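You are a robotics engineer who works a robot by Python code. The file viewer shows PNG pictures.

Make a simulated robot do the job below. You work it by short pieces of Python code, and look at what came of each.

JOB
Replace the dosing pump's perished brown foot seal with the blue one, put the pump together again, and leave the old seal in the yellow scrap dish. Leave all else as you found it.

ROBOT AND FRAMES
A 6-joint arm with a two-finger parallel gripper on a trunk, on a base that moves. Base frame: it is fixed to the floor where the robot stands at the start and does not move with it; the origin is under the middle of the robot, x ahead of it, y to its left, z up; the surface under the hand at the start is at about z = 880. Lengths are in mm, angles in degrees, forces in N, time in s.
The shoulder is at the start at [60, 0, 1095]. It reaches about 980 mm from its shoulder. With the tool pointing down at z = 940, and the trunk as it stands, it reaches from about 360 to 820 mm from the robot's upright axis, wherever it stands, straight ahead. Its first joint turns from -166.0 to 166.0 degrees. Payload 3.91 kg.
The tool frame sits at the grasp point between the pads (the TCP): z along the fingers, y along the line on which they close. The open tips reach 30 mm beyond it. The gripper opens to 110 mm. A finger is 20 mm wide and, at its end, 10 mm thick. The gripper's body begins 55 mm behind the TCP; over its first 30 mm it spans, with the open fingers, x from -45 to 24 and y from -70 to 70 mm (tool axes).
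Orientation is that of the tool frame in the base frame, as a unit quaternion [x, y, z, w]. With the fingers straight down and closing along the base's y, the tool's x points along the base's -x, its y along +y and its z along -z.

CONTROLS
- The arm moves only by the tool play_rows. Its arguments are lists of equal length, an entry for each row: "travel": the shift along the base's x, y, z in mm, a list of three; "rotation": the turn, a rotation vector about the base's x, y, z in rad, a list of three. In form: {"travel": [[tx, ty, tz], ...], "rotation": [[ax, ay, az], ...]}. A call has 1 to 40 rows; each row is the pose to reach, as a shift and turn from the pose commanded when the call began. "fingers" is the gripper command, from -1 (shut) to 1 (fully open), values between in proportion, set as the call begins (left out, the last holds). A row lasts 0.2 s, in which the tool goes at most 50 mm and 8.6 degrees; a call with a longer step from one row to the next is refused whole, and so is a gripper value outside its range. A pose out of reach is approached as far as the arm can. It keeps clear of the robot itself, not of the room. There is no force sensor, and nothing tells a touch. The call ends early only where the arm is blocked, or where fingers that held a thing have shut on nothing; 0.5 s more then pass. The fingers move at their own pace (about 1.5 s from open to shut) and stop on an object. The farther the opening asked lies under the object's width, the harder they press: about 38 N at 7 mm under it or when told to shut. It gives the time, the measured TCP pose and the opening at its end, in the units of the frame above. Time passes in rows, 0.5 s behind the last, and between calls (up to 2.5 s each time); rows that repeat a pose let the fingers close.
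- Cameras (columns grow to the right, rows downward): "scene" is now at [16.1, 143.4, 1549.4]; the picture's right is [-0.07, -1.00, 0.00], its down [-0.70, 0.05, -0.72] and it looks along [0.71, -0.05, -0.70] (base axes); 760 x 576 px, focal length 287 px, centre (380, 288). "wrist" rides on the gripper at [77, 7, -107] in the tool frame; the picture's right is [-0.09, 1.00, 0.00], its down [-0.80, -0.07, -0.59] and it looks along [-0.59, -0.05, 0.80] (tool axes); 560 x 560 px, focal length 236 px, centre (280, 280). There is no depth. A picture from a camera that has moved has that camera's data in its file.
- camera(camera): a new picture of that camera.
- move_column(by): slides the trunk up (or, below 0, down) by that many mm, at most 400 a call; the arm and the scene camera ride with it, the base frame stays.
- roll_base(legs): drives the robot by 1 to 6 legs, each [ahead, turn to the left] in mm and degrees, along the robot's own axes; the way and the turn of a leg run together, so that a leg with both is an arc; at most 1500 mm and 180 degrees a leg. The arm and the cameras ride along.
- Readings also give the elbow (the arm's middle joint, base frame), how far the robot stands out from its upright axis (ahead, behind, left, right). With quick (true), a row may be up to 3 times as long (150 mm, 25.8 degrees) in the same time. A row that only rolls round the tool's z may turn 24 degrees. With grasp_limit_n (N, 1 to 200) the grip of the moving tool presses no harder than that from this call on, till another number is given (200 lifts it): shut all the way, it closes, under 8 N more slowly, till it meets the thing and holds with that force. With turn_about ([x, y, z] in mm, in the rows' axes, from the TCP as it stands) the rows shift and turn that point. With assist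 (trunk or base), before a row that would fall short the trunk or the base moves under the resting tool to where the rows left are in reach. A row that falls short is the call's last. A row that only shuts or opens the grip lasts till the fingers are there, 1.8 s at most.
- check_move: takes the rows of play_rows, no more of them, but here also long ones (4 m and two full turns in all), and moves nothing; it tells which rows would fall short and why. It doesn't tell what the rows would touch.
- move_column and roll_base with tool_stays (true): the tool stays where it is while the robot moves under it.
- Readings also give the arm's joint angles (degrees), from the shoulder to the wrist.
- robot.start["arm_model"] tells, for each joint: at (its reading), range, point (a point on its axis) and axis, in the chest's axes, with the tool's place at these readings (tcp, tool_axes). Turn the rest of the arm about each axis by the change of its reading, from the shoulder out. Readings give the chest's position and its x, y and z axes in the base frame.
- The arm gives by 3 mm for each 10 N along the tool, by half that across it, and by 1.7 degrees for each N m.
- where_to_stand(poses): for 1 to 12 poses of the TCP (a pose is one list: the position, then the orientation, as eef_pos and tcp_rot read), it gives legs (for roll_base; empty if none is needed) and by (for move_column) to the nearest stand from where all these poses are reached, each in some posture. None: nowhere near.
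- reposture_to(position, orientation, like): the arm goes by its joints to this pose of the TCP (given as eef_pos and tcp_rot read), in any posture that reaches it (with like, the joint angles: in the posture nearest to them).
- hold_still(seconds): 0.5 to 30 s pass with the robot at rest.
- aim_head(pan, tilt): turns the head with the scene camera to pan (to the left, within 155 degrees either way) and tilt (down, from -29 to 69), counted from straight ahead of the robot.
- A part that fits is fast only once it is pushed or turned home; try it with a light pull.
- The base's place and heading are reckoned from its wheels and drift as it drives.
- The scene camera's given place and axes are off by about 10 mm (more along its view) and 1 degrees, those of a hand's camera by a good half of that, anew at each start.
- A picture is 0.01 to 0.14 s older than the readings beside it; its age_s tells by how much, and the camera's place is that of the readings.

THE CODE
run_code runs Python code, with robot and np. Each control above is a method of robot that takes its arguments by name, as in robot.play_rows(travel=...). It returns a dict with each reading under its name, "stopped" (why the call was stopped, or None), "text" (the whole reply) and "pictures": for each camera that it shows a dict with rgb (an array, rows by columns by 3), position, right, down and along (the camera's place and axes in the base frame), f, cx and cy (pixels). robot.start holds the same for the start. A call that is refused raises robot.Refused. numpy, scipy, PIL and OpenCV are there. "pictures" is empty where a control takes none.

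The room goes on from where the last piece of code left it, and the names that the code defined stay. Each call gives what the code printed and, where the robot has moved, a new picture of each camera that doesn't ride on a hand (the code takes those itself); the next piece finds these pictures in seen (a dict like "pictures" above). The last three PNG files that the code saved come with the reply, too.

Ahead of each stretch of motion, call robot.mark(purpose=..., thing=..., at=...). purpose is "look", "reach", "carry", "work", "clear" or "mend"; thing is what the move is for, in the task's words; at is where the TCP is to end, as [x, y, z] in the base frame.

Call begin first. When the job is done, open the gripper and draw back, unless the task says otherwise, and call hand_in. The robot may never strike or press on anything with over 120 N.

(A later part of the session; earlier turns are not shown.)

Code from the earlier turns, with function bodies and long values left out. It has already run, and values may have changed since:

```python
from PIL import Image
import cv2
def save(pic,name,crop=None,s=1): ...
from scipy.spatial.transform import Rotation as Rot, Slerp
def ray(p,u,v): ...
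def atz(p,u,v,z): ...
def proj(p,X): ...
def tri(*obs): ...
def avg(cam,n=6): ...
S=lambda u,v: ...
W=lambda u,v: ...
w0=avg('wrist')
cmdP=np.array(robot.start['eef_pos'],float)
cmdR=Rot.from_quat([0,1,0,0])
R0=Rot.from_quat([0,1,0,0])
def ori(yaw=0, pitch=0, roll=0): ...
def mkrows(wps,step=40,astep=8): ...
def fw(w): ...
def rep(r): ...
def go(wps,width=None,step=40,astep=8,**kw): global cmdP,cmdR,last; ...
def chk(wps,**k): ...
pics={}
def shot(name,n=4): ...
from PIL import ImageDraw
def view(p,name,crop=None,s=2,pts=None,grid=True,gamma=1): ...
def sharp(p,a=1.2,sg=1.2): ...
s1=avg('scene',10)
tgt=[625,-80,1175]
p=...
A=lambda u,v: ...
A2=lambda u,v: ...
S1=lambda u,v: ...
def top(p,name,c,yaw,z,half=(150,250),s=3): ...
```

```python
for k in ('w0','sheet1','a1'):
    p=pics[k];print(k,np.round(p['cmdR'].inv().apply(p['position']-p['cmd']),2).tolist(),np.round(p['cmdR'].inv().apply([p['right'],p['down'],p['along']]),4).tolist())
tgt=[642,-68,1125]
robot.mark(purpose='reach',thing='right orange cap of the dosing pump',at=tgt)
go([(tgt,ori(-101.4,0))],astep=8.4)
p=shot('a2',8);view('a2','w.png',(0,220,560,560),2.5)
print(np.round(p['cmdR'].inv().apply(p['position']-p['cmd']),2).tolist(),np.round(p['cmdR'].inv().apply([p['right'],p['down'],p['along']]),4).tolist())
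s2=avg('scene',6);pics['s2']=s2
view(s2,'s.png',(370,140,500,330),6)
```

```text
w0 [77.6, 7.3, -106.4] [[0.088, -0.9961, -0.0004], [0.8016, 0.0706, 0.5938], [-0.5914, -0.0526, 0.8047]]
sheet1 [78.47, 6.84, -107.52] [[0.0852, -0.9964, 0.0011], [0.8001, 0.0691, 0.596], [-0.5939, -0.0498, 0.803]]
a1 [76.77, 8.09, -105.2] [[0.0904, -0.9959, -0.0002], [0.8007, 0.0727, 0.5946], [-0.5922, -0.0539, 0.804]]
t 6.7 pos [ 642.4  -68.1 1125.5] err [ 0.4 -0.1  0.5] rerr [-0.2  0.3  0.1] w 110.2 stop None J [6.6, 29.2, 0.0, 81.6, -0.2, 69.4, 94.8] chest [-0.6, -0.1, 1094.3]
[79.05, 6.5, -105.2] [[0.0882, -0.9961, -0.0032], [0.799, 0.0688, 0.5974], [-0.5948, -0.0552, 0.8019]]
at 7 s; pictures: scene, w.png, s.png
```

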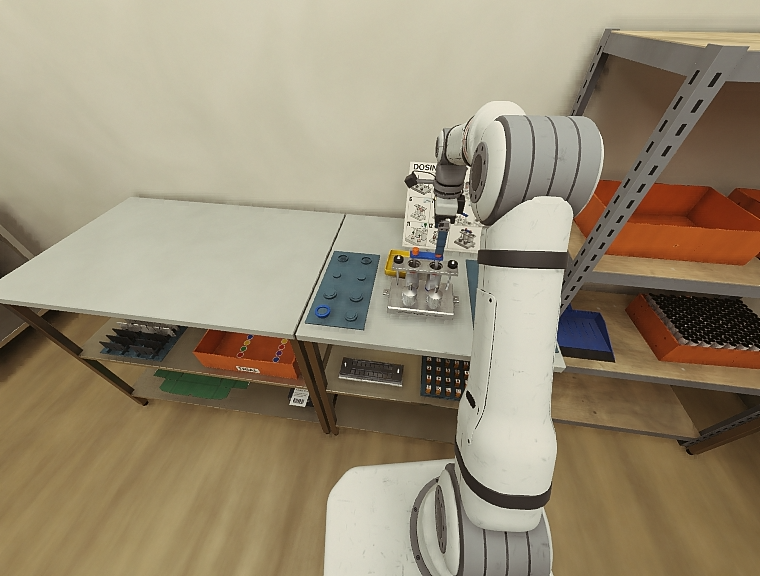

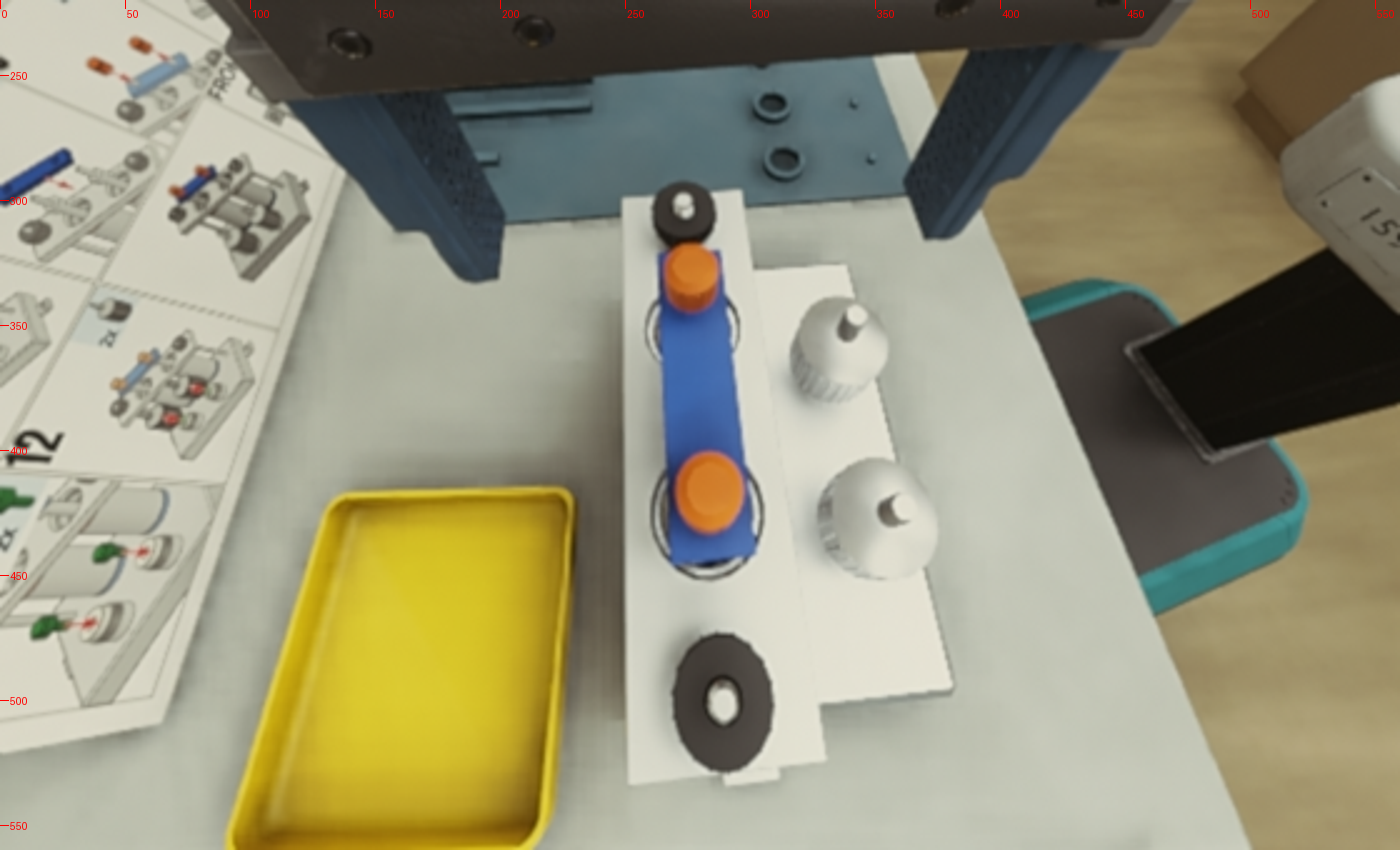

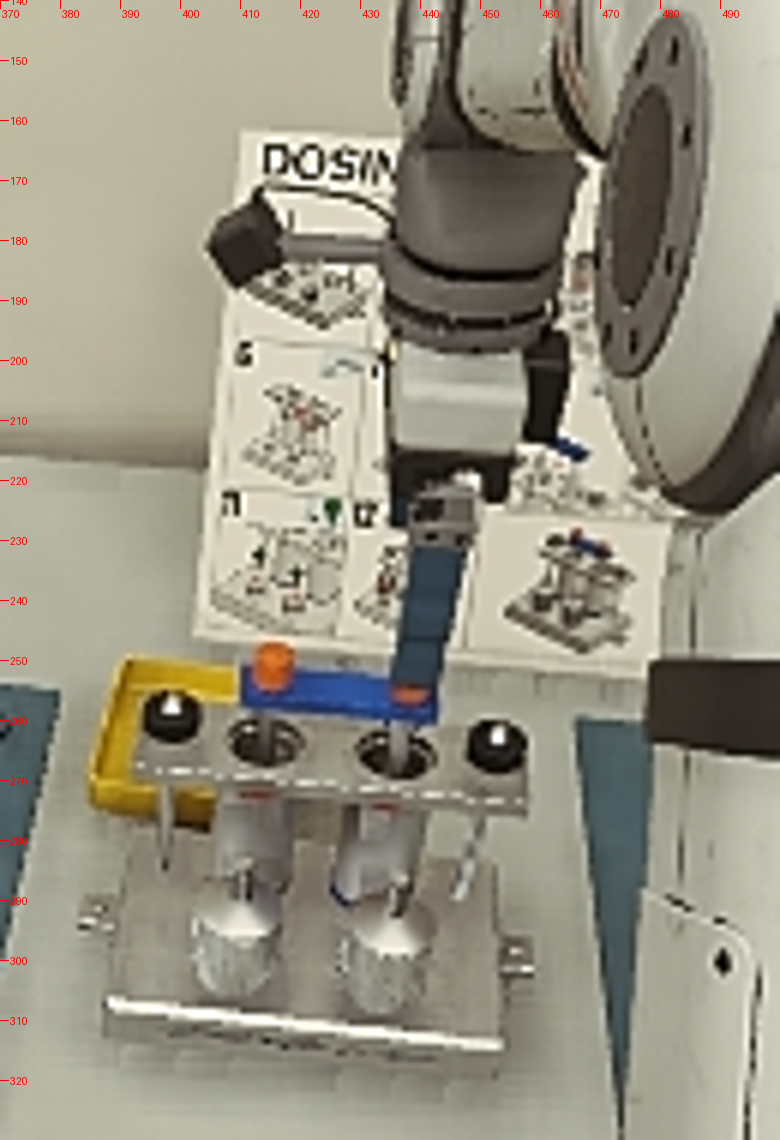

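```python
from scipy.optimize import least_squares
p=pics['w0']; Mt0=np.array([77.3,7.0,-106.7]); MR0=Rot.from_matrix(R0.inv().apply([p['right'],p['down'],p['along']]).T)
def toolpose(p):
    Rc=Rot.from_matrix(np.array([p['right'],p['down'],p['along']]).T)*MR0.inv(); Pc=p['position']-Rc.apply(Mt0)
    return Pc,Rc
for k in ('w0','sheet1','a1','a2'):
    p=pics[k];Pc,Rc=toolpose(p);print(k,np.round(Pc-p['cmd'],2).tolist(),np.round(np.degrees((Rc*p['cmdR'].inv()).as_rotvec()),2).tolist(),'|',np.round(p['eef']-p['cmd'],2).tolist(),np.round(np.degrees((p['rot']*p['cmdR'].inv()).as_rotvec()),2).tolist())
a=lambda u,v:('a1',u/2.5,220+v/2.5); az=lambda u,v:('a1',120+u/6,260+v/6); b=lambda u,v:('a2',u/2.5,220+v/2.5)
w=lambda u,v:('w0',560-u/2,560-v/2); wz=lambda u,v:('w0',250+u/7,230+v/7); sh=lambda u,v:('sheet1',60+u/3,220+v/3)
OBS={'lmatFR':[a(304,812),w(641,364)],'rmatFL':[a(963,754),w(218,311)],'baseFL':[a(447,604),wz(238,718),b(953,688)],'baseFR':[a(820,575),wz(1095,803),b(848,265)],
'peg1':[a(1003,670),w(185,353),b(872,158)],'peg2':[a(1104,661),w(110,344),b(854,103)],'nozL':[az(568,1020),wz(553,447),b(897,508)],'nozR':[az(970,992),b(856,316)],
'capR':[az(923,460),b(691,266)],'capL':[az(550,483),b(709,489)],'plFL':[az(260,762),b(826,760),wz(280,212)],'plFR':[az(1260,693),b(742,190)],'plBR':[az(1210,428),b(622,198)],'plBL':[az(318,477),b(629,784)],
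'rodR':[az(1165,515),b(684,202)],'rodL':[az(338,566),b(724,705)],'ykFL':[az(480,600),b(755,556)],'ykFR':[az(1010,568),b(720,251)],'ykBR':[az(1000,438),b(659,254)],
'ring1':[a(964,520),w(211,436),b(784,160)],'ring2':[a(1056,514),w(141,430),b(772,104)],'sheetBL':[az(593,50),b(163,722),sh(372,947)]}
views=['w0','sheet1','a1','a2']
def basepose(p):
    Pc,Rc=toolpose(p); return (Pc+p['eef']+p['cmd'])/3, Rot.concatenate([Rc,p['rot'],p['cmdR']]).mean()
def mkcam(p,cal,d=np.zeros(6),pose=None):
    P,R=pose if pose is not None else basepose(p)
    P=P+d[:3];R=Rot.from_rotvec(np.radians(d[3:]))*R
    M=(R*Rot.from_rotvec(np.radians(cal[3:6]))*MR0).as_matrix()
    q=dict(p);q.update(position=P+R.apply(Mt0+cal[:3]),right=M[:,0],down=M[:,1],along=M[:,2],f=235.7+cal[6],P=P,R=R);return q
names=list(OBS);X0=np.array([tri(*[(pics[k],u,v) for k,u,v in OBS[n]])[0] for n in names])
def res(x):
    cal=x[:7];D=x[7:7+24].reshape(4,6);X=x[31:].reshape(-1,3)
    C={k:mkcam(pics[k],cal,D[i]) for i,k in enumerate(views)}
    r=[cal/np.array([5,5,5,.6,.6,.6,1]),(D/np.array([.5,.5,.5,.1,.1,.1])).ravel()]
    for n,Xn in zip(names,X):
        for k,u,v in OBS[n]: r.append((proj(C[k],Xn)-[u,v])/.4)
    return np.concatenate(r)
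o=least_squares(res,np.r_[np.zeros(31),X0.ravel()],loss='soft_l1')
np.set_printoptions(precision=2,suppress=True,linewidth=160)
sd=np.sqrt(np.diag(np.linalg.inv(o.jac.T@o.jac)))
print(o.x[:7],sd[:7]);print(o.x[7:31].reshape(4,6));print(np.sqrt(np.mean(o.fun**2)))
PT=dict(zip(names,o.x[31:].reshape(-1,3)));cal=o.x[:7].copy()
for n in names:print(n,PT[n])
tc=mkcam(pics['a2'],cal,pose=(np.zeros(3),Rot.identity()))
view(tc,'w.png',(140,220,440,350),4.5,pts=[[x,y,z] for x in(-10,10) for y in (-55,55,-65,65) for z in (0,30)])
```

```text
w0 [-0.3, 0.3, -0.3] [0.0, 0.0, 0.0] | [0.0, 0.0, 0.0] [0.0, 0.0, 0.0]
sheet1 [-1.28, 0.43, 0.02] [-0.1, -0.15, 0.16] | [-0.2, -0.2, 2.0] [-0.07, -0.09, 0.1]
a1 [0.78, 0.8, -1.41] [-0.0, -0.06, -0.14] | [0.7, -0.9, -0.1] [-0.11, 0.01, 0.02]
a2 [-0.57, 1.43, -1.14] [-0.21, 0.23, -0.01] | [0.4, -0.1, 0.5] [-0.22, 0.27, 0.12]
[-1.36  4.79 -6.56  0.17  0.32  0.62 -0.17] [1.07 0.84 1.98 0.14 0.17 0.18 0.86]
[[-0.02 -0.04 -0.08  0.   -0.   -0.02]
 [-0.04  0.04 -0.02  0.01  0.01  0.01]
 [ 0.05  0.03  0.23 -0.02 -0.01  0.  ]
 [-0.   -0.03 -0.12  0.01  0.    0.  ]]
0.7446473883551413
lmatFR [518.33 144.09 884.17]
rmatFL [ 451.67 -161.71  882.58]
baseFL [576.71  70.09 907.96]
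baseFR [ 536.32 -117.18  909.66]
peg1 [ 475.23 -194.88  891.5 ]
peg2 [ 464.01 -247.14  890.69]
nozL [591.74   5.68 987.36]
nozR [574.56 -64.54 987.44]
capR [ 646.03  -75.86 1059.09]
capL [ 659.66  -13.52 1057.2 ]
plFL [ 645.28   54.26 1002.26]
plFR [ 605.3  -130.89 1004.28]
plBR [ 659.66 -142.79 1003.38]
plBL [ 699.25   42.33 1003.44]
rodR [ 636.4  -120.35 1025.13]
rodL [ 669.23   32.08 1024.57]
ykFL [ 651.08    3.98 1036.47]
ykFR [ 631.11  -87.8  1038.03]
ykBR [ 653.66  -92.24 1040.8 ]
ring1 [ 538.1  -209.36  892.79]
ring2 [ 526.83 -261.09  894.73]
sheetBL [903.55 -16.05 883.86]
at 7 s; pictures: w.png
```

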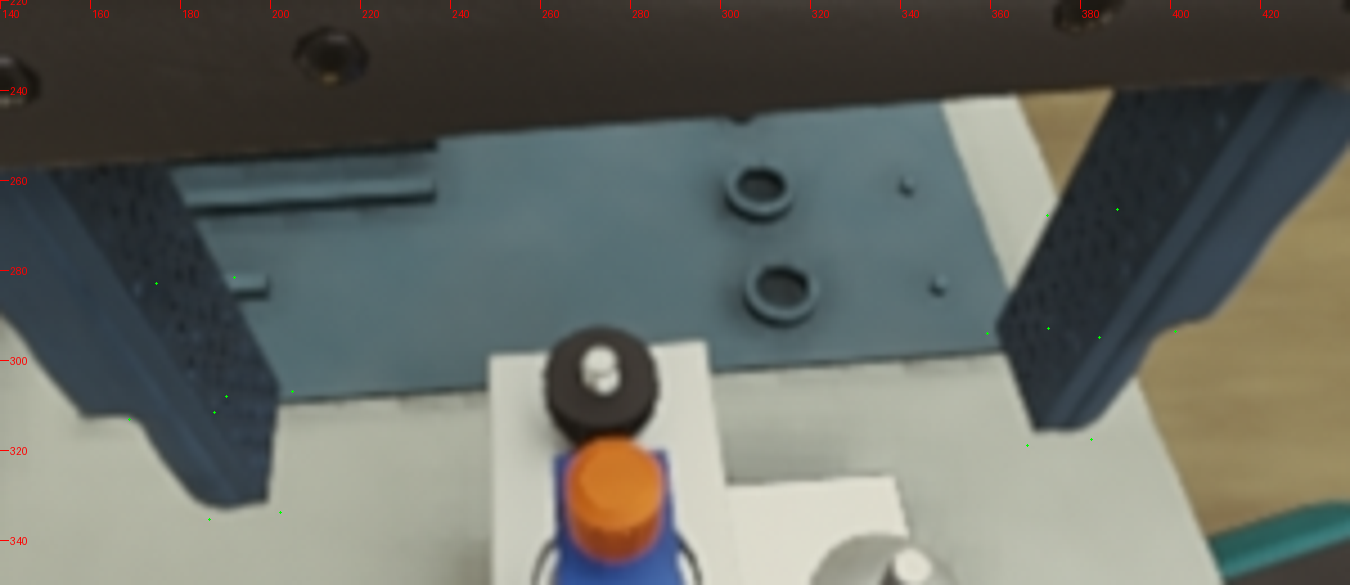

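```python
from scipy.ndimage import map_coordinates
def line(A,B,n=14,t=(.08,.92)):
    A,B=np.array(A,float),np.array(B,float);s=np.linspace(*t,n)[:,None];X=A+(B-A)*s;return X,np.tile((B-A)/np.linalg.norm(B-A),(n,1))
def circ(c,r,a=(0,360),n=24):
    t=np.radians(np.linspace(a[0],a[1],n,endpoint=(a[1]-a[0]<360)));z=0*t
    return np.array(c,float)+r*np.stack([np.cos(t),np.sin(t),z],1),np.stack([-np.sin(t),np.cos(t),z],1)
def facing(C,c):
    d=C['position']-np.array(c,float);return np.degrees(np.arctan2(d[1],d[0]))
def arc(C,c,r,mid,half,n=16):
    f=facing(C,c)+mid;return circ(c,r,(f-half,f+half),n)
def sil(C,c,r,z0,z1,side,n=8):
    d=(C['position']-np.array([c[0],c[1],0.]))[:2];f=np.arctan2(d[1],d[0])+side*np.arccos(min(.99,r/np.linalg.norm(d)))
    x,y=c[0]+r*np.cos(f),c[1]+r*np.sin(f);return line([x,y,z0],[x,y,z1],n,(0,1))
def findedges(C,X,T,rng=2.5,thr=5):
    uv=proj(C,X);t=proj(C,X+.1*T)-uv;t/=np.linalg.norm(t,axis=1)[:,None];nn=np.stack([-t[:,1],t[:,0]],1)
    s=np.arange(-rng-.5,rng+.51,.1);q=uv[:,None]+s[None,:,None]*nn[:,None]-.5
    im=C['rgb'].astype(float)
    v=np.stack([map_coordinates(im[...,c],[q[...,1],q[...,0]],order=3,mode='nearest') for c in range(3)],-1)
    dv=v[:,10:]-v[:,:-10];g=np.linalg.norm(dv,axis=-1)/1.73;ss=s[5:-5];i=g.argmax(1)
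    ok=(i>0)&(i<len(ss)-1)&(g.max(1)>thr)&(uv[:,0]>3)&(uv[:,0]<im.shape[1]-3)&(uv[:,1]>3)&(uv[:,1]<im.shape[0]-3)
    return uv+ss[i][:,None]*nn,nn,ok
DV={}
def cam(k,c=None,d=None):
    if k.endswith('@t'): return mkcam(pics[k[:-2]],cal if c is None else c,pose=(np.zeros(3),Rot.identity()))
    p=pics[k]
    if 'bp' not in p:p['bp']=basepose(p)
    return mkcam(p,cal if c is None else c,DV.get(k,np.zeros(6)) if d is None else d,pose=p['bp'])
class NS:
    def __init__(s,d):s.__dict__.update(d)
def fit(model,par,vs,fixed={},freecal=False,freeviews=(),rngs=(3,2,1.5),prior={},verbose=True,thr=5,calsd=(5,5,5,.6,.6,.6,.3)):
    ks=list(par);fv=list(freeviews);x=np.r_[[par[k] for k in ks],cal if freecal else [],np.ravel([DV.get(k,np.zeros(6)) for k in fv])].astype(float)
    def unp(x):
        g=NS({**fixed,**dict(zip(ks,x))});i=len(ks);c=cal
        if freecal:c=x[i:i+7];i+=7
        D=dict(zip(fv,x[i:].reshape(-1,6)));return g,c,D,{k:cam(k,c,D.get(k)) for k in vs}
    def pts(g,k,C):
        L=model(g,k,C);return np.concatenate([l[0] for l in L]),np.concatenate([l[1] for l in L])
    for rng in rngs:
        g,c,D,Cs=unp(x);E={k:findedges(Cs[k],*pts(g,k,Cs[k]),rng,thr) for k in vs}
        def res(x):
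            g,c,D,Cs=unp(x);r=[]
            for k in vs:
                e,nn,ok=E[k];r.append(((proj(Cs[k],pts(g,k,Cs[k])[0])-e)*nn).sum(1)[ok]/.35)
            r=np.concatenate(r);r=np.sign(r)*np.sqrt(np.log1p(r*r))*.6;res.n=len(r);r=[r]
            if freecal:r.append(c/np.array(calsd))
            for k in fv:r.append(D[k]/np.array([.5,.5,.5,.1,.1,.1]))
            r.append(np.array([(getattr(g,k)-par[k])/prior.get(k,20) for k in ks]))
            return np.concatenate(r)
        o=least_squares(res,x,max_nfev=25);x=o.x
    g,c,D,Cs=unp(x);sd=np.sqrt(np.diag(np.linalg.pinv(o.jac.T@o.jac)))
    if verbose:
        print(' '.join(f'{k}={x[i]:.2f}({sd[i]:.2f})' for i,k in enumerate(ks)),'| n',res.n,'rms',round(float(np.sqrt(np.mean(o.fun[:res.n]**2))),2))
        if freecal:print('cal',c,sd[len(ks):len(ks)+7])
        for k in fv:print(k,D[k])
    return NS(dict(par=dict(zip(ks,x)),cal=c,D=D,C=Cs,pts={k:pts(g,k,Cs[k])[0] for k in vs}))
def PF(g,u,v,z):
    t=np.radians(g.th);return np.array([g.ox+u*np.cos(t)-v*np.sin(t),g.oy+u*np.sin(t)+v*np.cos(t),z])
def toP(g,X):
    t=np.radians(g.th);dx,dy=X[0]-g.ox,X[1]-g.oy;return np.array([dx*np.cos(t)+dy*np.sin(t),-dx*np.sin(t)+dy*np.cos(t),X[2]])
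g=NS(dict(ox=652.8,oy=-44.2,th=-12.15))
for n in names:print(n,toP(g,PT[n]))
C=cam('a1')
for n,uv in dict(lBL=(223,199),rBL=(823,150),rBR=(1077,138),rFR=(1396,715)).items():print(n,toP(g,atz(C,*a(*uv)[1:],883)))
```

```text
lmatFR [-171.08  155.77  884.17]
rmatFL [-171.89 -157.21  882.58]
baseFL [-98.45  95.72 907.96]
baseFR [-98.51 -95.86 909.66]
peg1 [-141.88 -184.67  891.5 ]
peg2 [-141.84 -238.13  890.69]
nozL [-70.19  35.92 987.36]
nozR [-72.2  -36.35 987.44]
capR [   0.05  -32.38 1059.09]
capL [   0.25   31.44 1057.2 ]
plFL [ -28.07   94.67 1002.26]
plFR [ -28.19  -94.75 1004.28]
plBR [  27.46  -94.94 1003.38]
plBL [  27.2    94.37 1003.44]
rodR [  -0.    -77.9  1025.13]
rodL [   0.     78.03 1024.57]
ykFL [ -11.82   46.74 1036.47]
ykFR [ -12.03  -47.19 1038.03]
ykBR [  10.95  -46.79 1040.8 ]
ring1 [ -77.37 -185.6   892.79]
ring2 [ -77.5  -238.54  894.73]
sheetBL [239.21  80.3  883.86]
lBL [173.45 331.63 883.  ]
rBL [ 193.21 -156.51  883.  ]
rBR [ 192.98 -379.01  883.  ]
rFR [-172.01 -379.07  883.  ]
at 7 s; pictures: none, as the robot has not moved
```

```python
def fingers(g,k):
    L=[];h=pics[k]['w']/2+g.fo
    for s in(-1,1):
        L+=[line([-g.fx,s*h,30],[g.fx,s*h,30],8,(.15,.85)),line([-g.fx,s*h,-5],[-g.fx,s*h,28],12),line([g.fx,s*(h+1),30],[g.fx,s*(h+5),30],4)]
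    return L
def plane_line(g,u0,v0,u1,v1,z,n=14): return line(PF(g,u0,v0,z),PF(g,u1,v1,z),n)
def M1(g,k,C):
    if k.endswith('@t'):return fingers(g,k[:-2])
    l=lambda *a:plane_line(g,*a);L=[]
    if k in('a1','a2'):
        L+=[l(-g.pw,g.pl,g.pw,g.pl,g.zp,8),l(-g.pw,-g.pl,g.pw,-g.pl,g.zp,10),l(g.pw,-g.pl,g.pw,(g.pl if k=='a2' else -60),g.zp),l(-g.pw,-g.pl,-g.pw,g.pl,g.zp)]
        for s in(-1,1):
            c=PF(g,0,s*g.cy,g.zc);L+=[arc(C,c,g.rc,180,85)]
            if not(k=='a2' and s==1):L+=[arc(C,PF(g,0,s*g.cy,g.zy),g.rc,0,60,8)]
            L+=[arc(C,PF(g,0,s*g.ry,g.zn),g.rn,180,80)]
            if k=='a1':L+=[arc(C,PF(g,0,s*g.ry,g.zp+.5),g.rn,0,80)]
            if k=='a2' and s==1:L+=[arc(C,PF(g,0,s*g.ry,g.zn),g.rn,0,80)]
            L+=[arc(C,PF(g,0,s*g.ry,g.zr),g.rr,180,80,8)]
        if k=='a2':L+=[l(-g.yw,-g.yl,-g.yw,g.yl,g.zy),l(g.yw,-g.yl,g.yw,g.yl,g.zy),l(-g.yw,g.yl,g.yw,g.yl,g.zy,6)]
        else:L+=[l(g.yw,-20,g.yw,20,g.zy),l(-g.yw,g.yl,g.yw,g.yl,g.zy,6),l(-g.yw,-g.yl,g.yw,-g.yl,g.zy,6)]
    if k=='a1':
        L+=[l(g.bf,-95,g.bf,95,g.zb),l(g.bf,g.bl,-40,g.bl,g.zb),l(g.bf,-g.bl,-40,-g.bl,g.zb)]
        L+=[l(g.mf,g.ml,120,g.ml,g.zm,24),l(g.mf,g.ml,g.mf,290,g.zm),l(g.mf,g.mr,190,g.mr,g.zm,24),l(g.mf,g.mr,g.mf,g.mrr,g.zm),l(g.mf,g.mrr,190,g.mrr,g.zm,24),l(-50,g.mll,170,g.mll,g.zm),l(g.mrb,g.mr,g.mrb,-195,g.zm,6)]
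    if k=='a2':
        L+=[l(g.bf,50,g.bf,95,g.zb),l(g.bf,g.bl,-50,g.bl,g.zb),l(g.bf,-g.bl,-40,-g.bl,g.zb),l(-165,g.mr,-60,g.mr,g.zm),l(55,g.mr,130,g.mr,g.zm),l(g.mf,-200,g.mf,-290,g.zm)]
    if k=='w0':
        L+=[l(g.mf,g.ml,100,g.ml,g.zm,24),l(g.mf,g.ml,g.mf,g.mll,g.zm),l(g.mf,g.mr,30,g.mr,g.zm,24),l(g.mf,g.mr,g.mf,-300,g.zm),l(g.mf,g.mll,-80,g.mll,g.zm),l(g.bf,-g.bl,-40,-g.bl,g.zb)]
    if k=='sheet1':
        L+=[l(g.mrb,-330,g.mrb,-370,g.zm,8)]
    return L
par=dict(ox=652.8,oy=-44.2,th=-12.15,pw=27.7,pl=94.7,zp=1003.3,cy=32,zc=1058,rc=9.2,zy=1038.5,yw=11.5,yl=47,ry=78,zn=1016,rn=14,zr=1025,rr=4,bf=-98.5,bl=95.7,zb=908.8,mf=-171.5,ml=155.8,mr=-157,mrr=-379,mll=331.6,mrb=193,zm=883.3,fo=1.5,fx=10)
F=fit(M1,par,['w0','a1','a2','sheet1','a2@t'],freecal=True,freeviews=['w0','a1','a2','sheet1'])
view(F.C['a1'],'w.png',(120,260,360,480),5,pts=F.pts['a1']);view(F.C['a2'],'w2.png',(220,280,400,545),5,pts=F.pts['a2']);view(F.C['a2@t'],'w3.png',(140,220,440,350),4.5,pts=F.pts['a2@t'])
```

```text
ox=652.51(0.43) oy=-44.53(0.49) th=-12.25(0.13) pw=27.83(0.19) pl=95.04(0.55) zp=1000.64(1.11) cy=32.20(0.24) zc=1054.61(1.07) rc=9.16(0.16) zy=1039.07(1.05) yw=11.77(0.14) yl=46.64(0.36) ry=78.09(0.46) zn=1016.06(1.08) rn=13.90(0.12) zr=1023.12(1.18) rr=3.73(0.19) bf=-97.13(0.47) bl=95.36(0.48) zb=909.19(1.48) mf=-171.93(0.70) ml=154.89(0.64) mr=-154.57(0.67) mrr=-375.99(1.63) mll=331.78(1.47) mrb=194.22(1.26) zm=882.35(1.58) fo=0.94(0.56) fx=9.57(0.17) | n 715 rms 0.32
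cal [-0.45  4.36 -4.52  0.07  0.14  0.71 -0.03] [0.91 0.31 1.38 0.08 0.11 0.12 0.28]
w0 [-0.13 -0.21  0.35  0.02  0.01 -0.04]
a1 [ 0.12  0.16  0.03 -0.02  0.04 -0.02]
a2 [ 0.    0.05 -0.37 -0.04 -0.01  0.03]
sheet1 [0. 0. 0. 0. 0. 0.]
at 7 s; pictures: w.png, w2.png, w3.png
```

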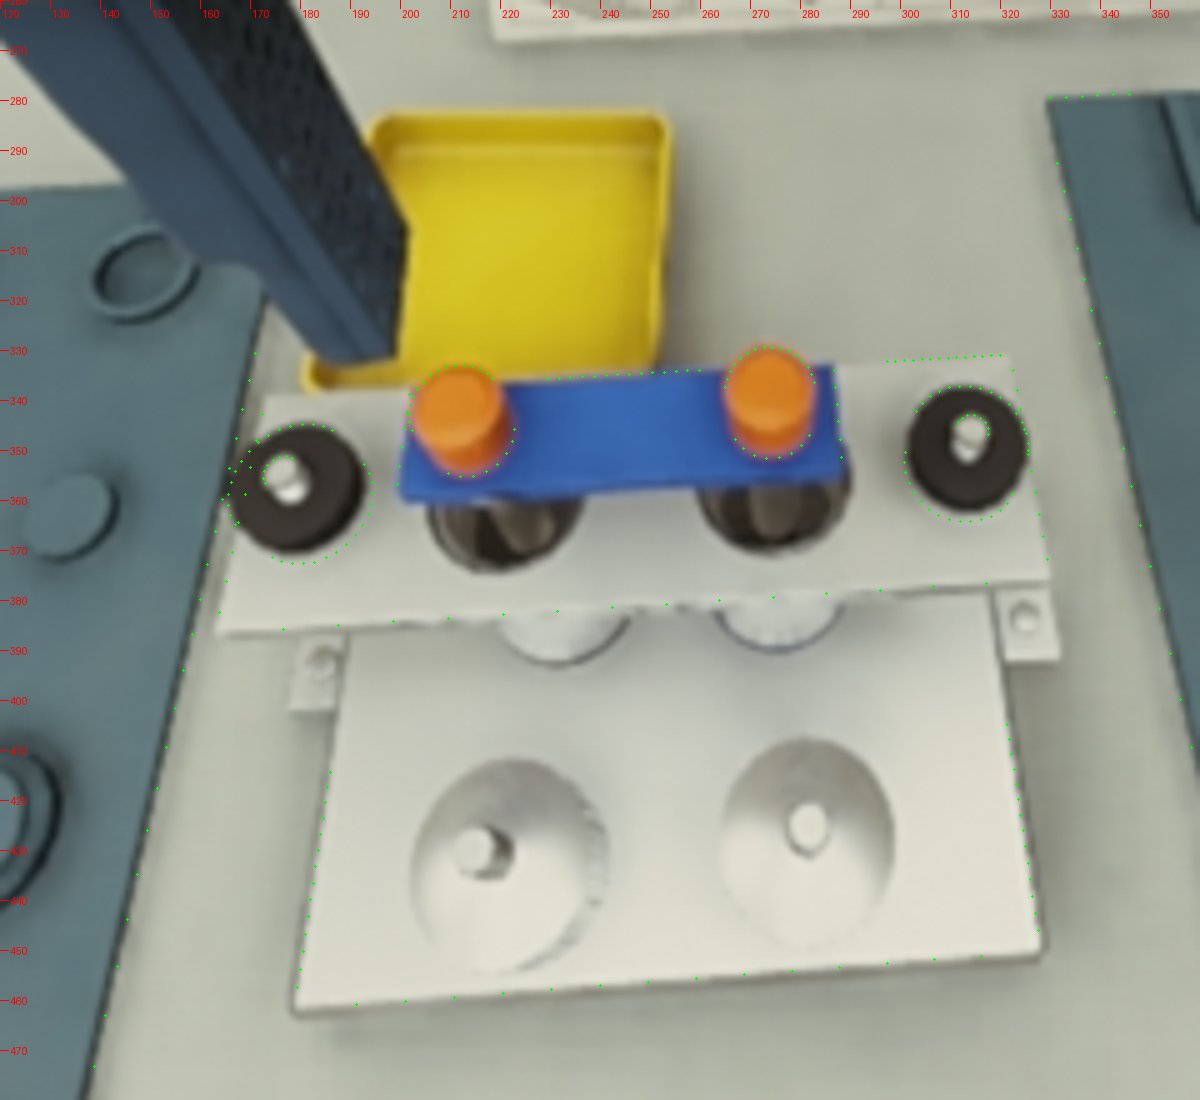

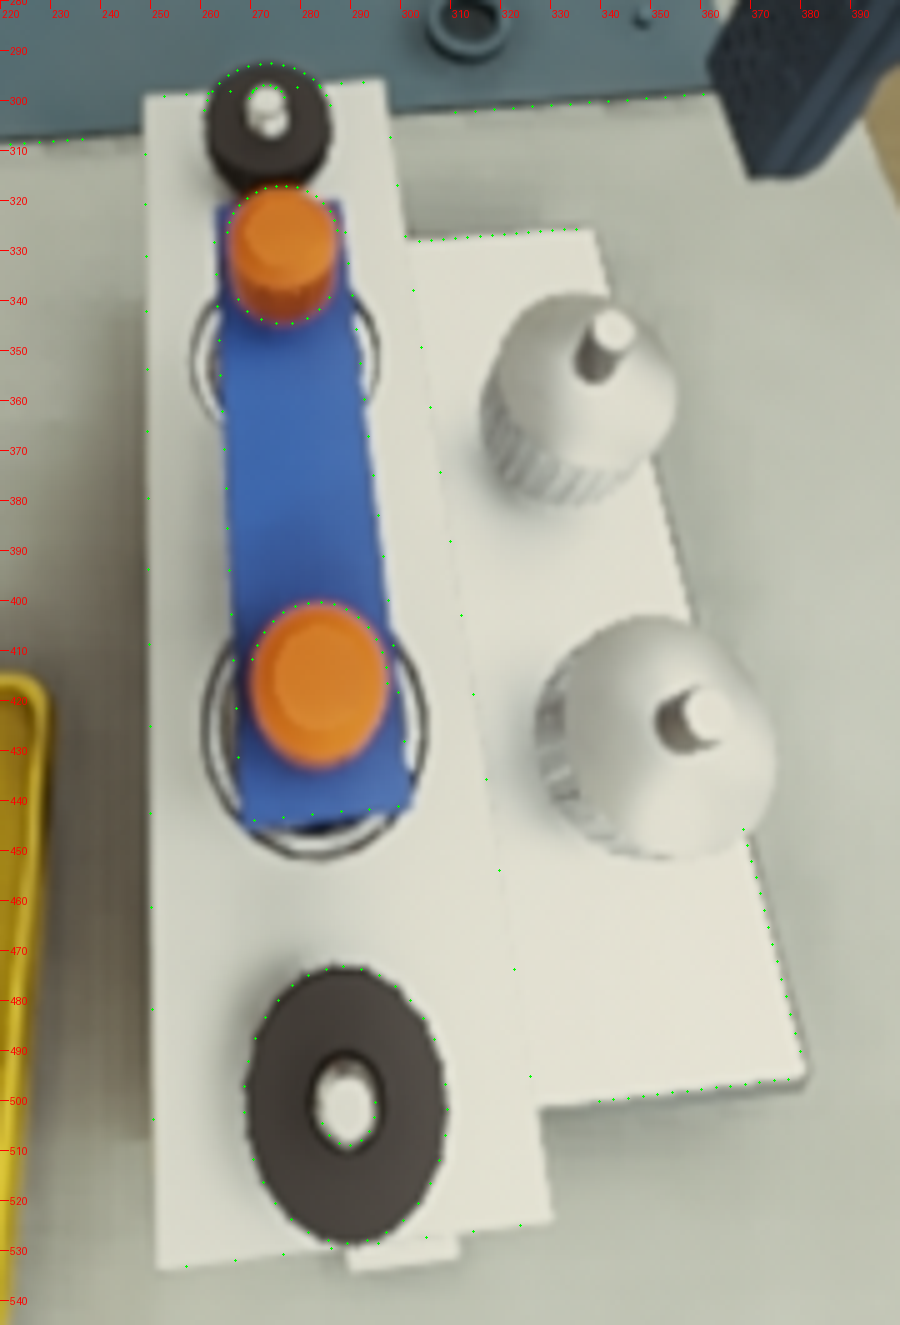

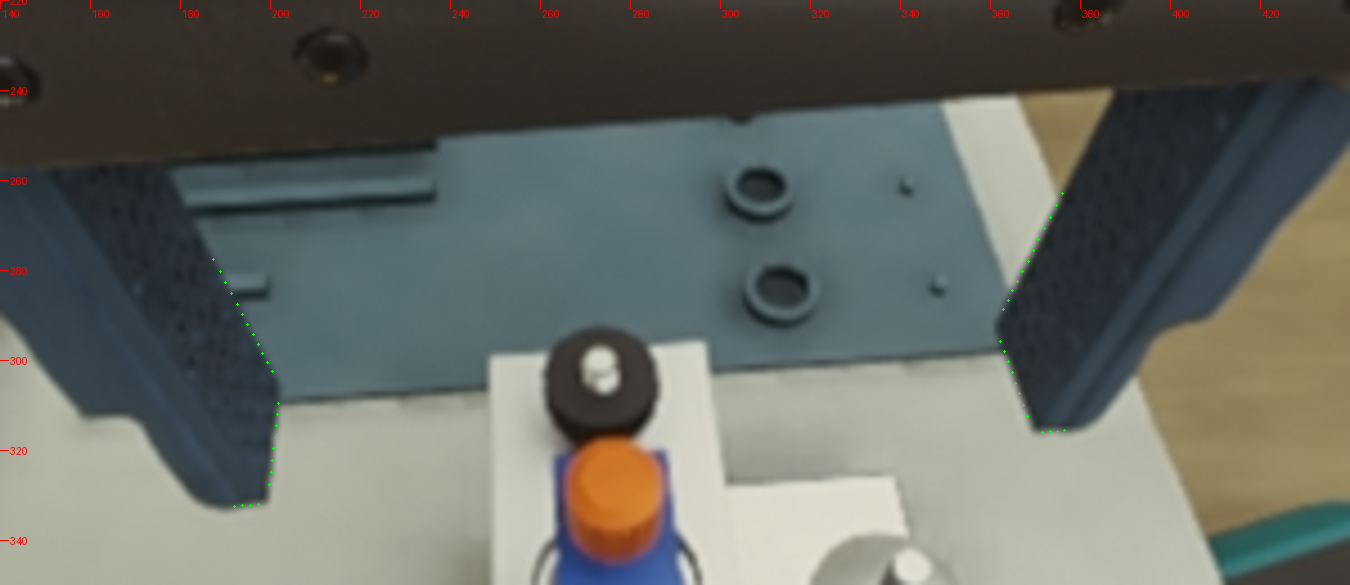

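```python
cal=F.cal.copy();DV.update(F.D);G=NS(F.par);YAW=G.th-90;RG=ori(YAW)
Pp=lambda u,v,z:PF(G,u,v,z)
def mark(purpose,thing,at):robot.mark(purpose=purpose,thing=thing,at=[round(float(x),1) for x in at])
tgt=Pp(0,-32,1072)
mark('reach','right orange cap',tgt)
go([(Pp(0,-32,1090),RG,14),(tgt,RG,9)],width=40)
shot('c1');view(cam('c1'),'w.png',(180,230,380,420),6,pts=np.r_[circ(Pp(0,-32,G.zc),G.rc)[0],circ(Pp(0,-32,G.zy),G.rc)[0]])
view('c1','w2.png',(0,220,560,560),2.5)
```

```text
t 8.1 pos [ 647.3  -75.8 1072.2] err [1.58 0.01 0.2 ] rerr [-0.25 -0.05 -0.09] w 40.2 stop None J [7.3, 32.2, 0.0, 85.3, -0.2, 62.5, 95.0] chest [-0.7, 0.0, 1094.3]
at 8 s; pictures: scene, w.png, w2.png
```

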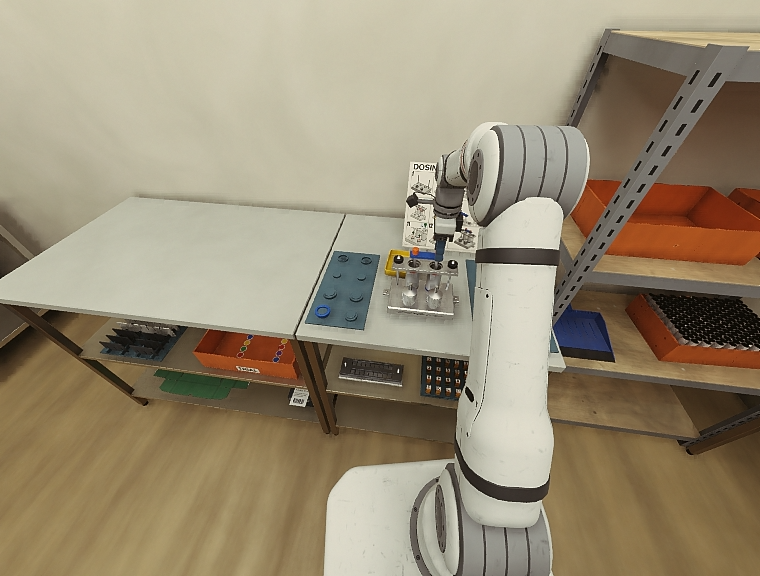

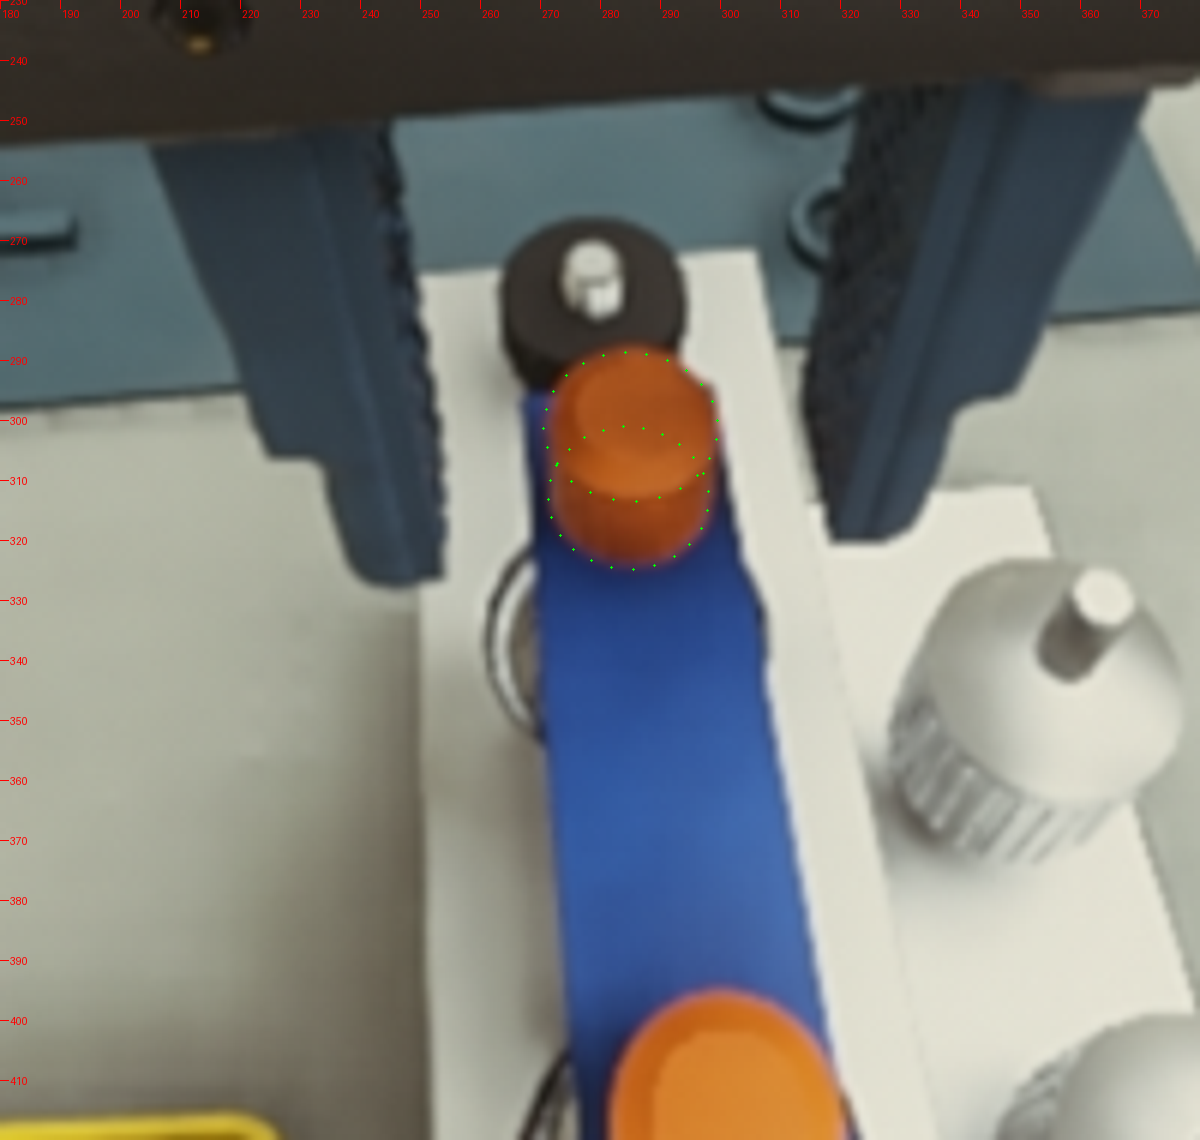

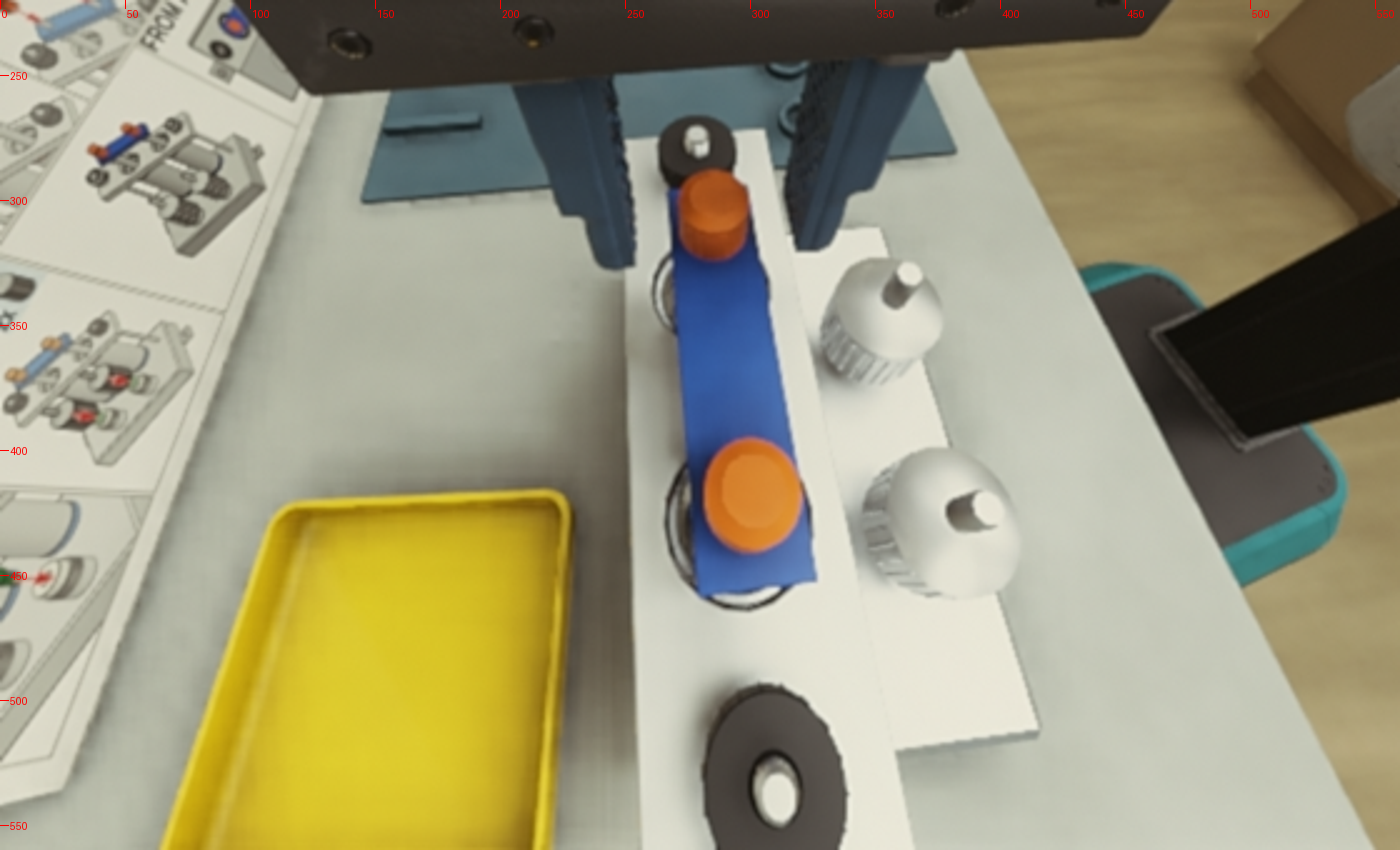

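```python
def M2(g,k,C):
    if k=='c1@t':
        h=pics['c1']['w']/2+g.fo
        return [line([-g.fx,s*h,30],[g.fx,s*h,30],8,(.15,.85)) for s in(-1,1)]+[line([g.fx,s*(h+1),30],[g.fx,s*(h+5),30],4) for s in(-1,1)]
    if k!='c1':return M1(g,k,C)
    l=lambda *a:plane_line(g,*a)
    L=[l(-g.pw,-g.pl,-15,-g.pl,g.zp,4),l(g.pw,-g.pl,15,-g.pl,g.zp,4),l(g.pw,-30,g.pw,70,g.zp),l(-g.yw,-30,-g.yw,g.yl,g.zy),l(g.yw,-g.yl,g.yw,g.yl,g.zy),l(-g.yw,g.yl,g.yw,g.yl,g.zy,6)]
    L+=[arc(C,PF(g,0,s*g.cy,g.zc),g.rc,180,85) for s in(-1,1)]+[arc(C,PF(g,0,-g.ry,g.zn),g.rn,180,80),arc(C,PF(g,0,-g.ry,g.zr),g.rr,180,80,8)]
    L+=[l(70,g.mr,190,g.mr,g.zm),l(-170,g.mr,-130,g.mr,g.zm,6),l(g.mf,g.mr,g.mf,-250,g.zm),l(g.mrb,g.mr,g.mrb,-250,g.zm),l(g.bf,50,g.bf,95,g.zb)]
    return L
F=fit(M2,F.par,['w0','a1','a2','c1','a2@t','c1@t'],freecal=True,freeviews=['w0','a1','a2','c1'],rngs=(2,1.5))
def grip(n=None,rows=1):
    kw={} if n is None else dict(grasp_limit_n=n)
    return go([(cmdP,cmdR)]*rows,width=0,**kw)
def up(d):return cmdP+[0,0,d]
mark('work','right orange cap',up(7))
grip()
shot('c1g')
go([(up(7),None,2.5)])
shot('c1p')
def pair(ks,name,crop=(230,255,340,365),s=6,**kw):
    ims=[]
    for k in ks:view(k,'/tmp/_t.png',crop,s,**kw);ims.append(np.array(Image.open('/tmp/_t.png')))
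    Image.fromarray(np.hstack(ims)).save(name)
pair(['c1g','c1p'],'w.png')
```

```text
ox=652.39(0.32) oy=-44.50(0.35) th=-12.29(0.11) pw=27.78(0.14) pl=94.80(0.35) zp=1001.37(0.86) cy=32.11(0.16) zc=1054.89(0.80) rc=9.16(0.12) zy=1039.21(0.84) yw=11.74(0.09) yl=46.95(0.24) ry=77.93(0.28) zn=1016.55(0.81) rn=13.84(0.10) zr=1023.15(0.87) rr=3.74(0.17) bf=-97.03(0.36) bl=95.22(0.35) zb=909.61(1.16) mf=-171.71(0.54) ml=154.58(0.51) mr=-154.17(0.54) mrr=-375.10(1.36) mll=331.08(1.11) mrb=193.81(0.91) zm=883.10(1.24) fo=0.87(0.18) fx=9.58(0.12) | n 908 rms 0.34
cal [-0.61  4.39 -4.33  0.06  0.15  0.74  0.  ] [0.39 0.27 0.61 0.06 0.09 0.1  0.26]
w0 [-0.01 -0.29  0.46  0.   -0.01 -0.04]
a1 [ 0.07  0.17  0.15 -0.02  0.05 -0.03]
a2 [-0.12  0.08 -0.2  -0.04  0.03  0.01]
c1 [ 0.06  0.04 -0.41  0.01 -0.05  0.04]
t 9.1 pos [ 646.3  -74.7 1072.3] err [0.58 1.11 0.3 ] rerr [-0.25 -0.05 -0.09] w 16.7 stop None J [7.3, 32.0, 0.0, 85.4, -0.2, 62.5, 95.0] chest [-0.7, -0.1, 1094.3]
t 10.3 pos [ 645.5  -75.8 1079.1] err [-0.22  0.01  0.1 ] rerr [-0.23  0.11 -0.09] w 16.7 stop None J [7.3, 31.8, 0.0, 84.7, -0.2, 63.4, 95.0] chest [-0.6, -0.1, 1094.3]
at 10 s; pictures: scene, _t.png, w.png
```

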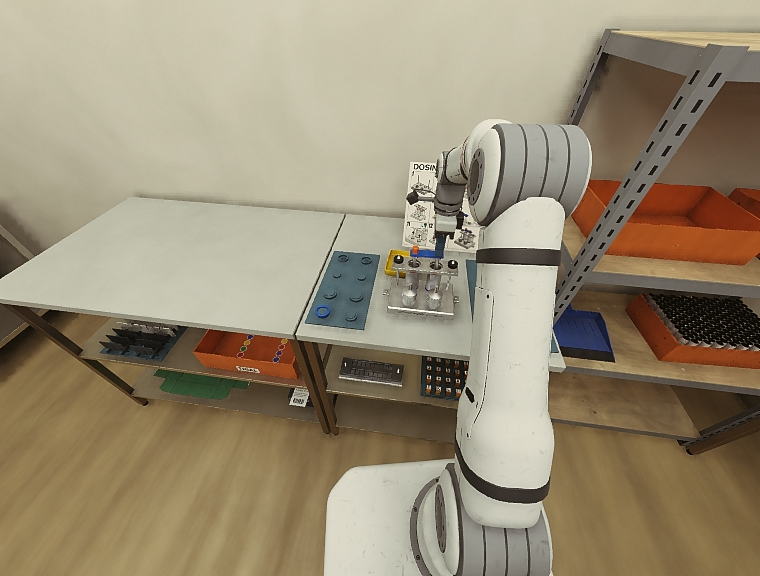

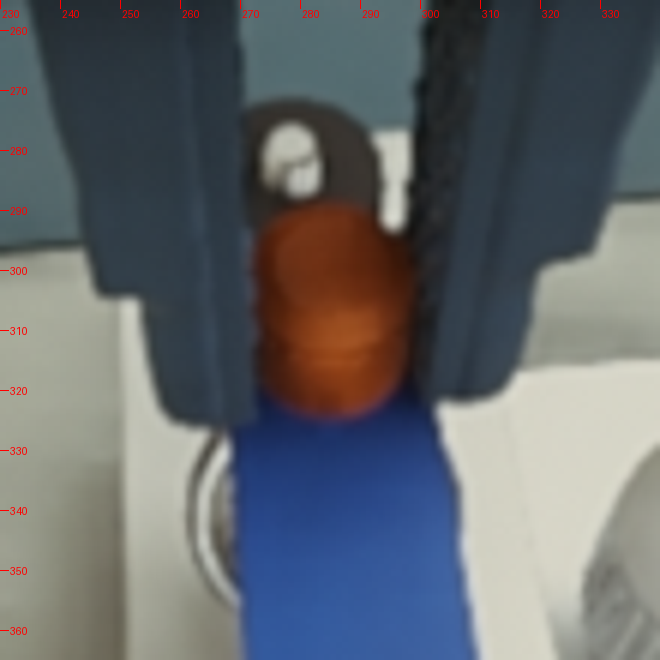

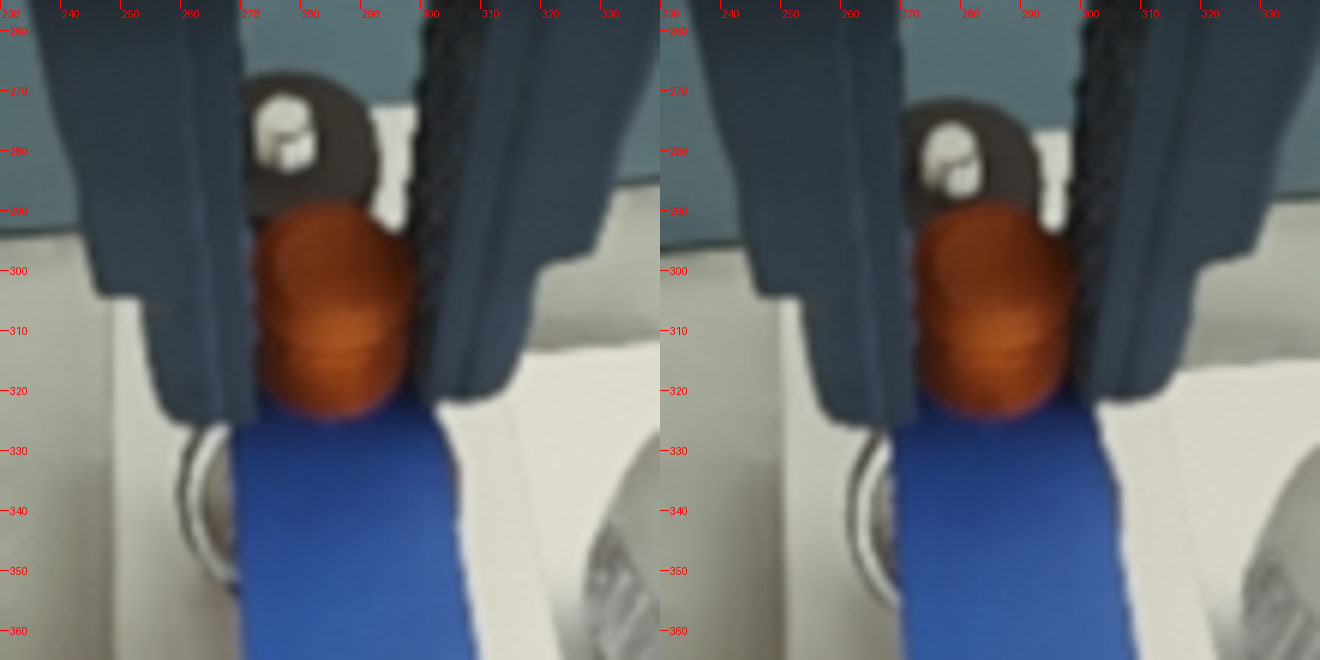

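```python
cal=F.cal.copy();DV.update(F.D);PAR=dict(F.par)
import io
def vimg(*a,**k):
    class B(io.BytesIO): name='x.png'
    b=B();view(a[0],b,*a[1:],**k);b.seek(0);return np.array(Image.open(b))
def pair(ks,name,crop=(230,255,340,365),s=6,**kw):
    Image.fromarray(np.hstack([vimg(cam(k) if isinstance(k,str) else k,crop,s,**kw) for k in ks])).save(name)
mark('carry','right orange cap',up(25))
go([(up(25),None,9)])
shot('c1u')
yk=np.concatenate([plane_line(G,*a,G.zy)[0] for a in[(-11.8,-47,-11.8,47),(11.8,-47,11.8,47),(-11.8,47,11.8,47),(-11.8,-47,11.8,-47)]])
pair(['c1g','c1u'],'w.png',(230,260,340,480),5.5,pts=yk)
```

```text
t 11.3 pos [ 645.8  -75.7 1103.1] err [ 0.08  0.11 -0.9 ] rerr [-0.25 -0.05 -0.09] w 16.7 stop None J [7.3, 30.5, 0.0, 82.8, -0.2, 66.7, 95.0] chest [-0.6, -0.1, 1094.3]
at 11 s; pictures: scene, w.png
```

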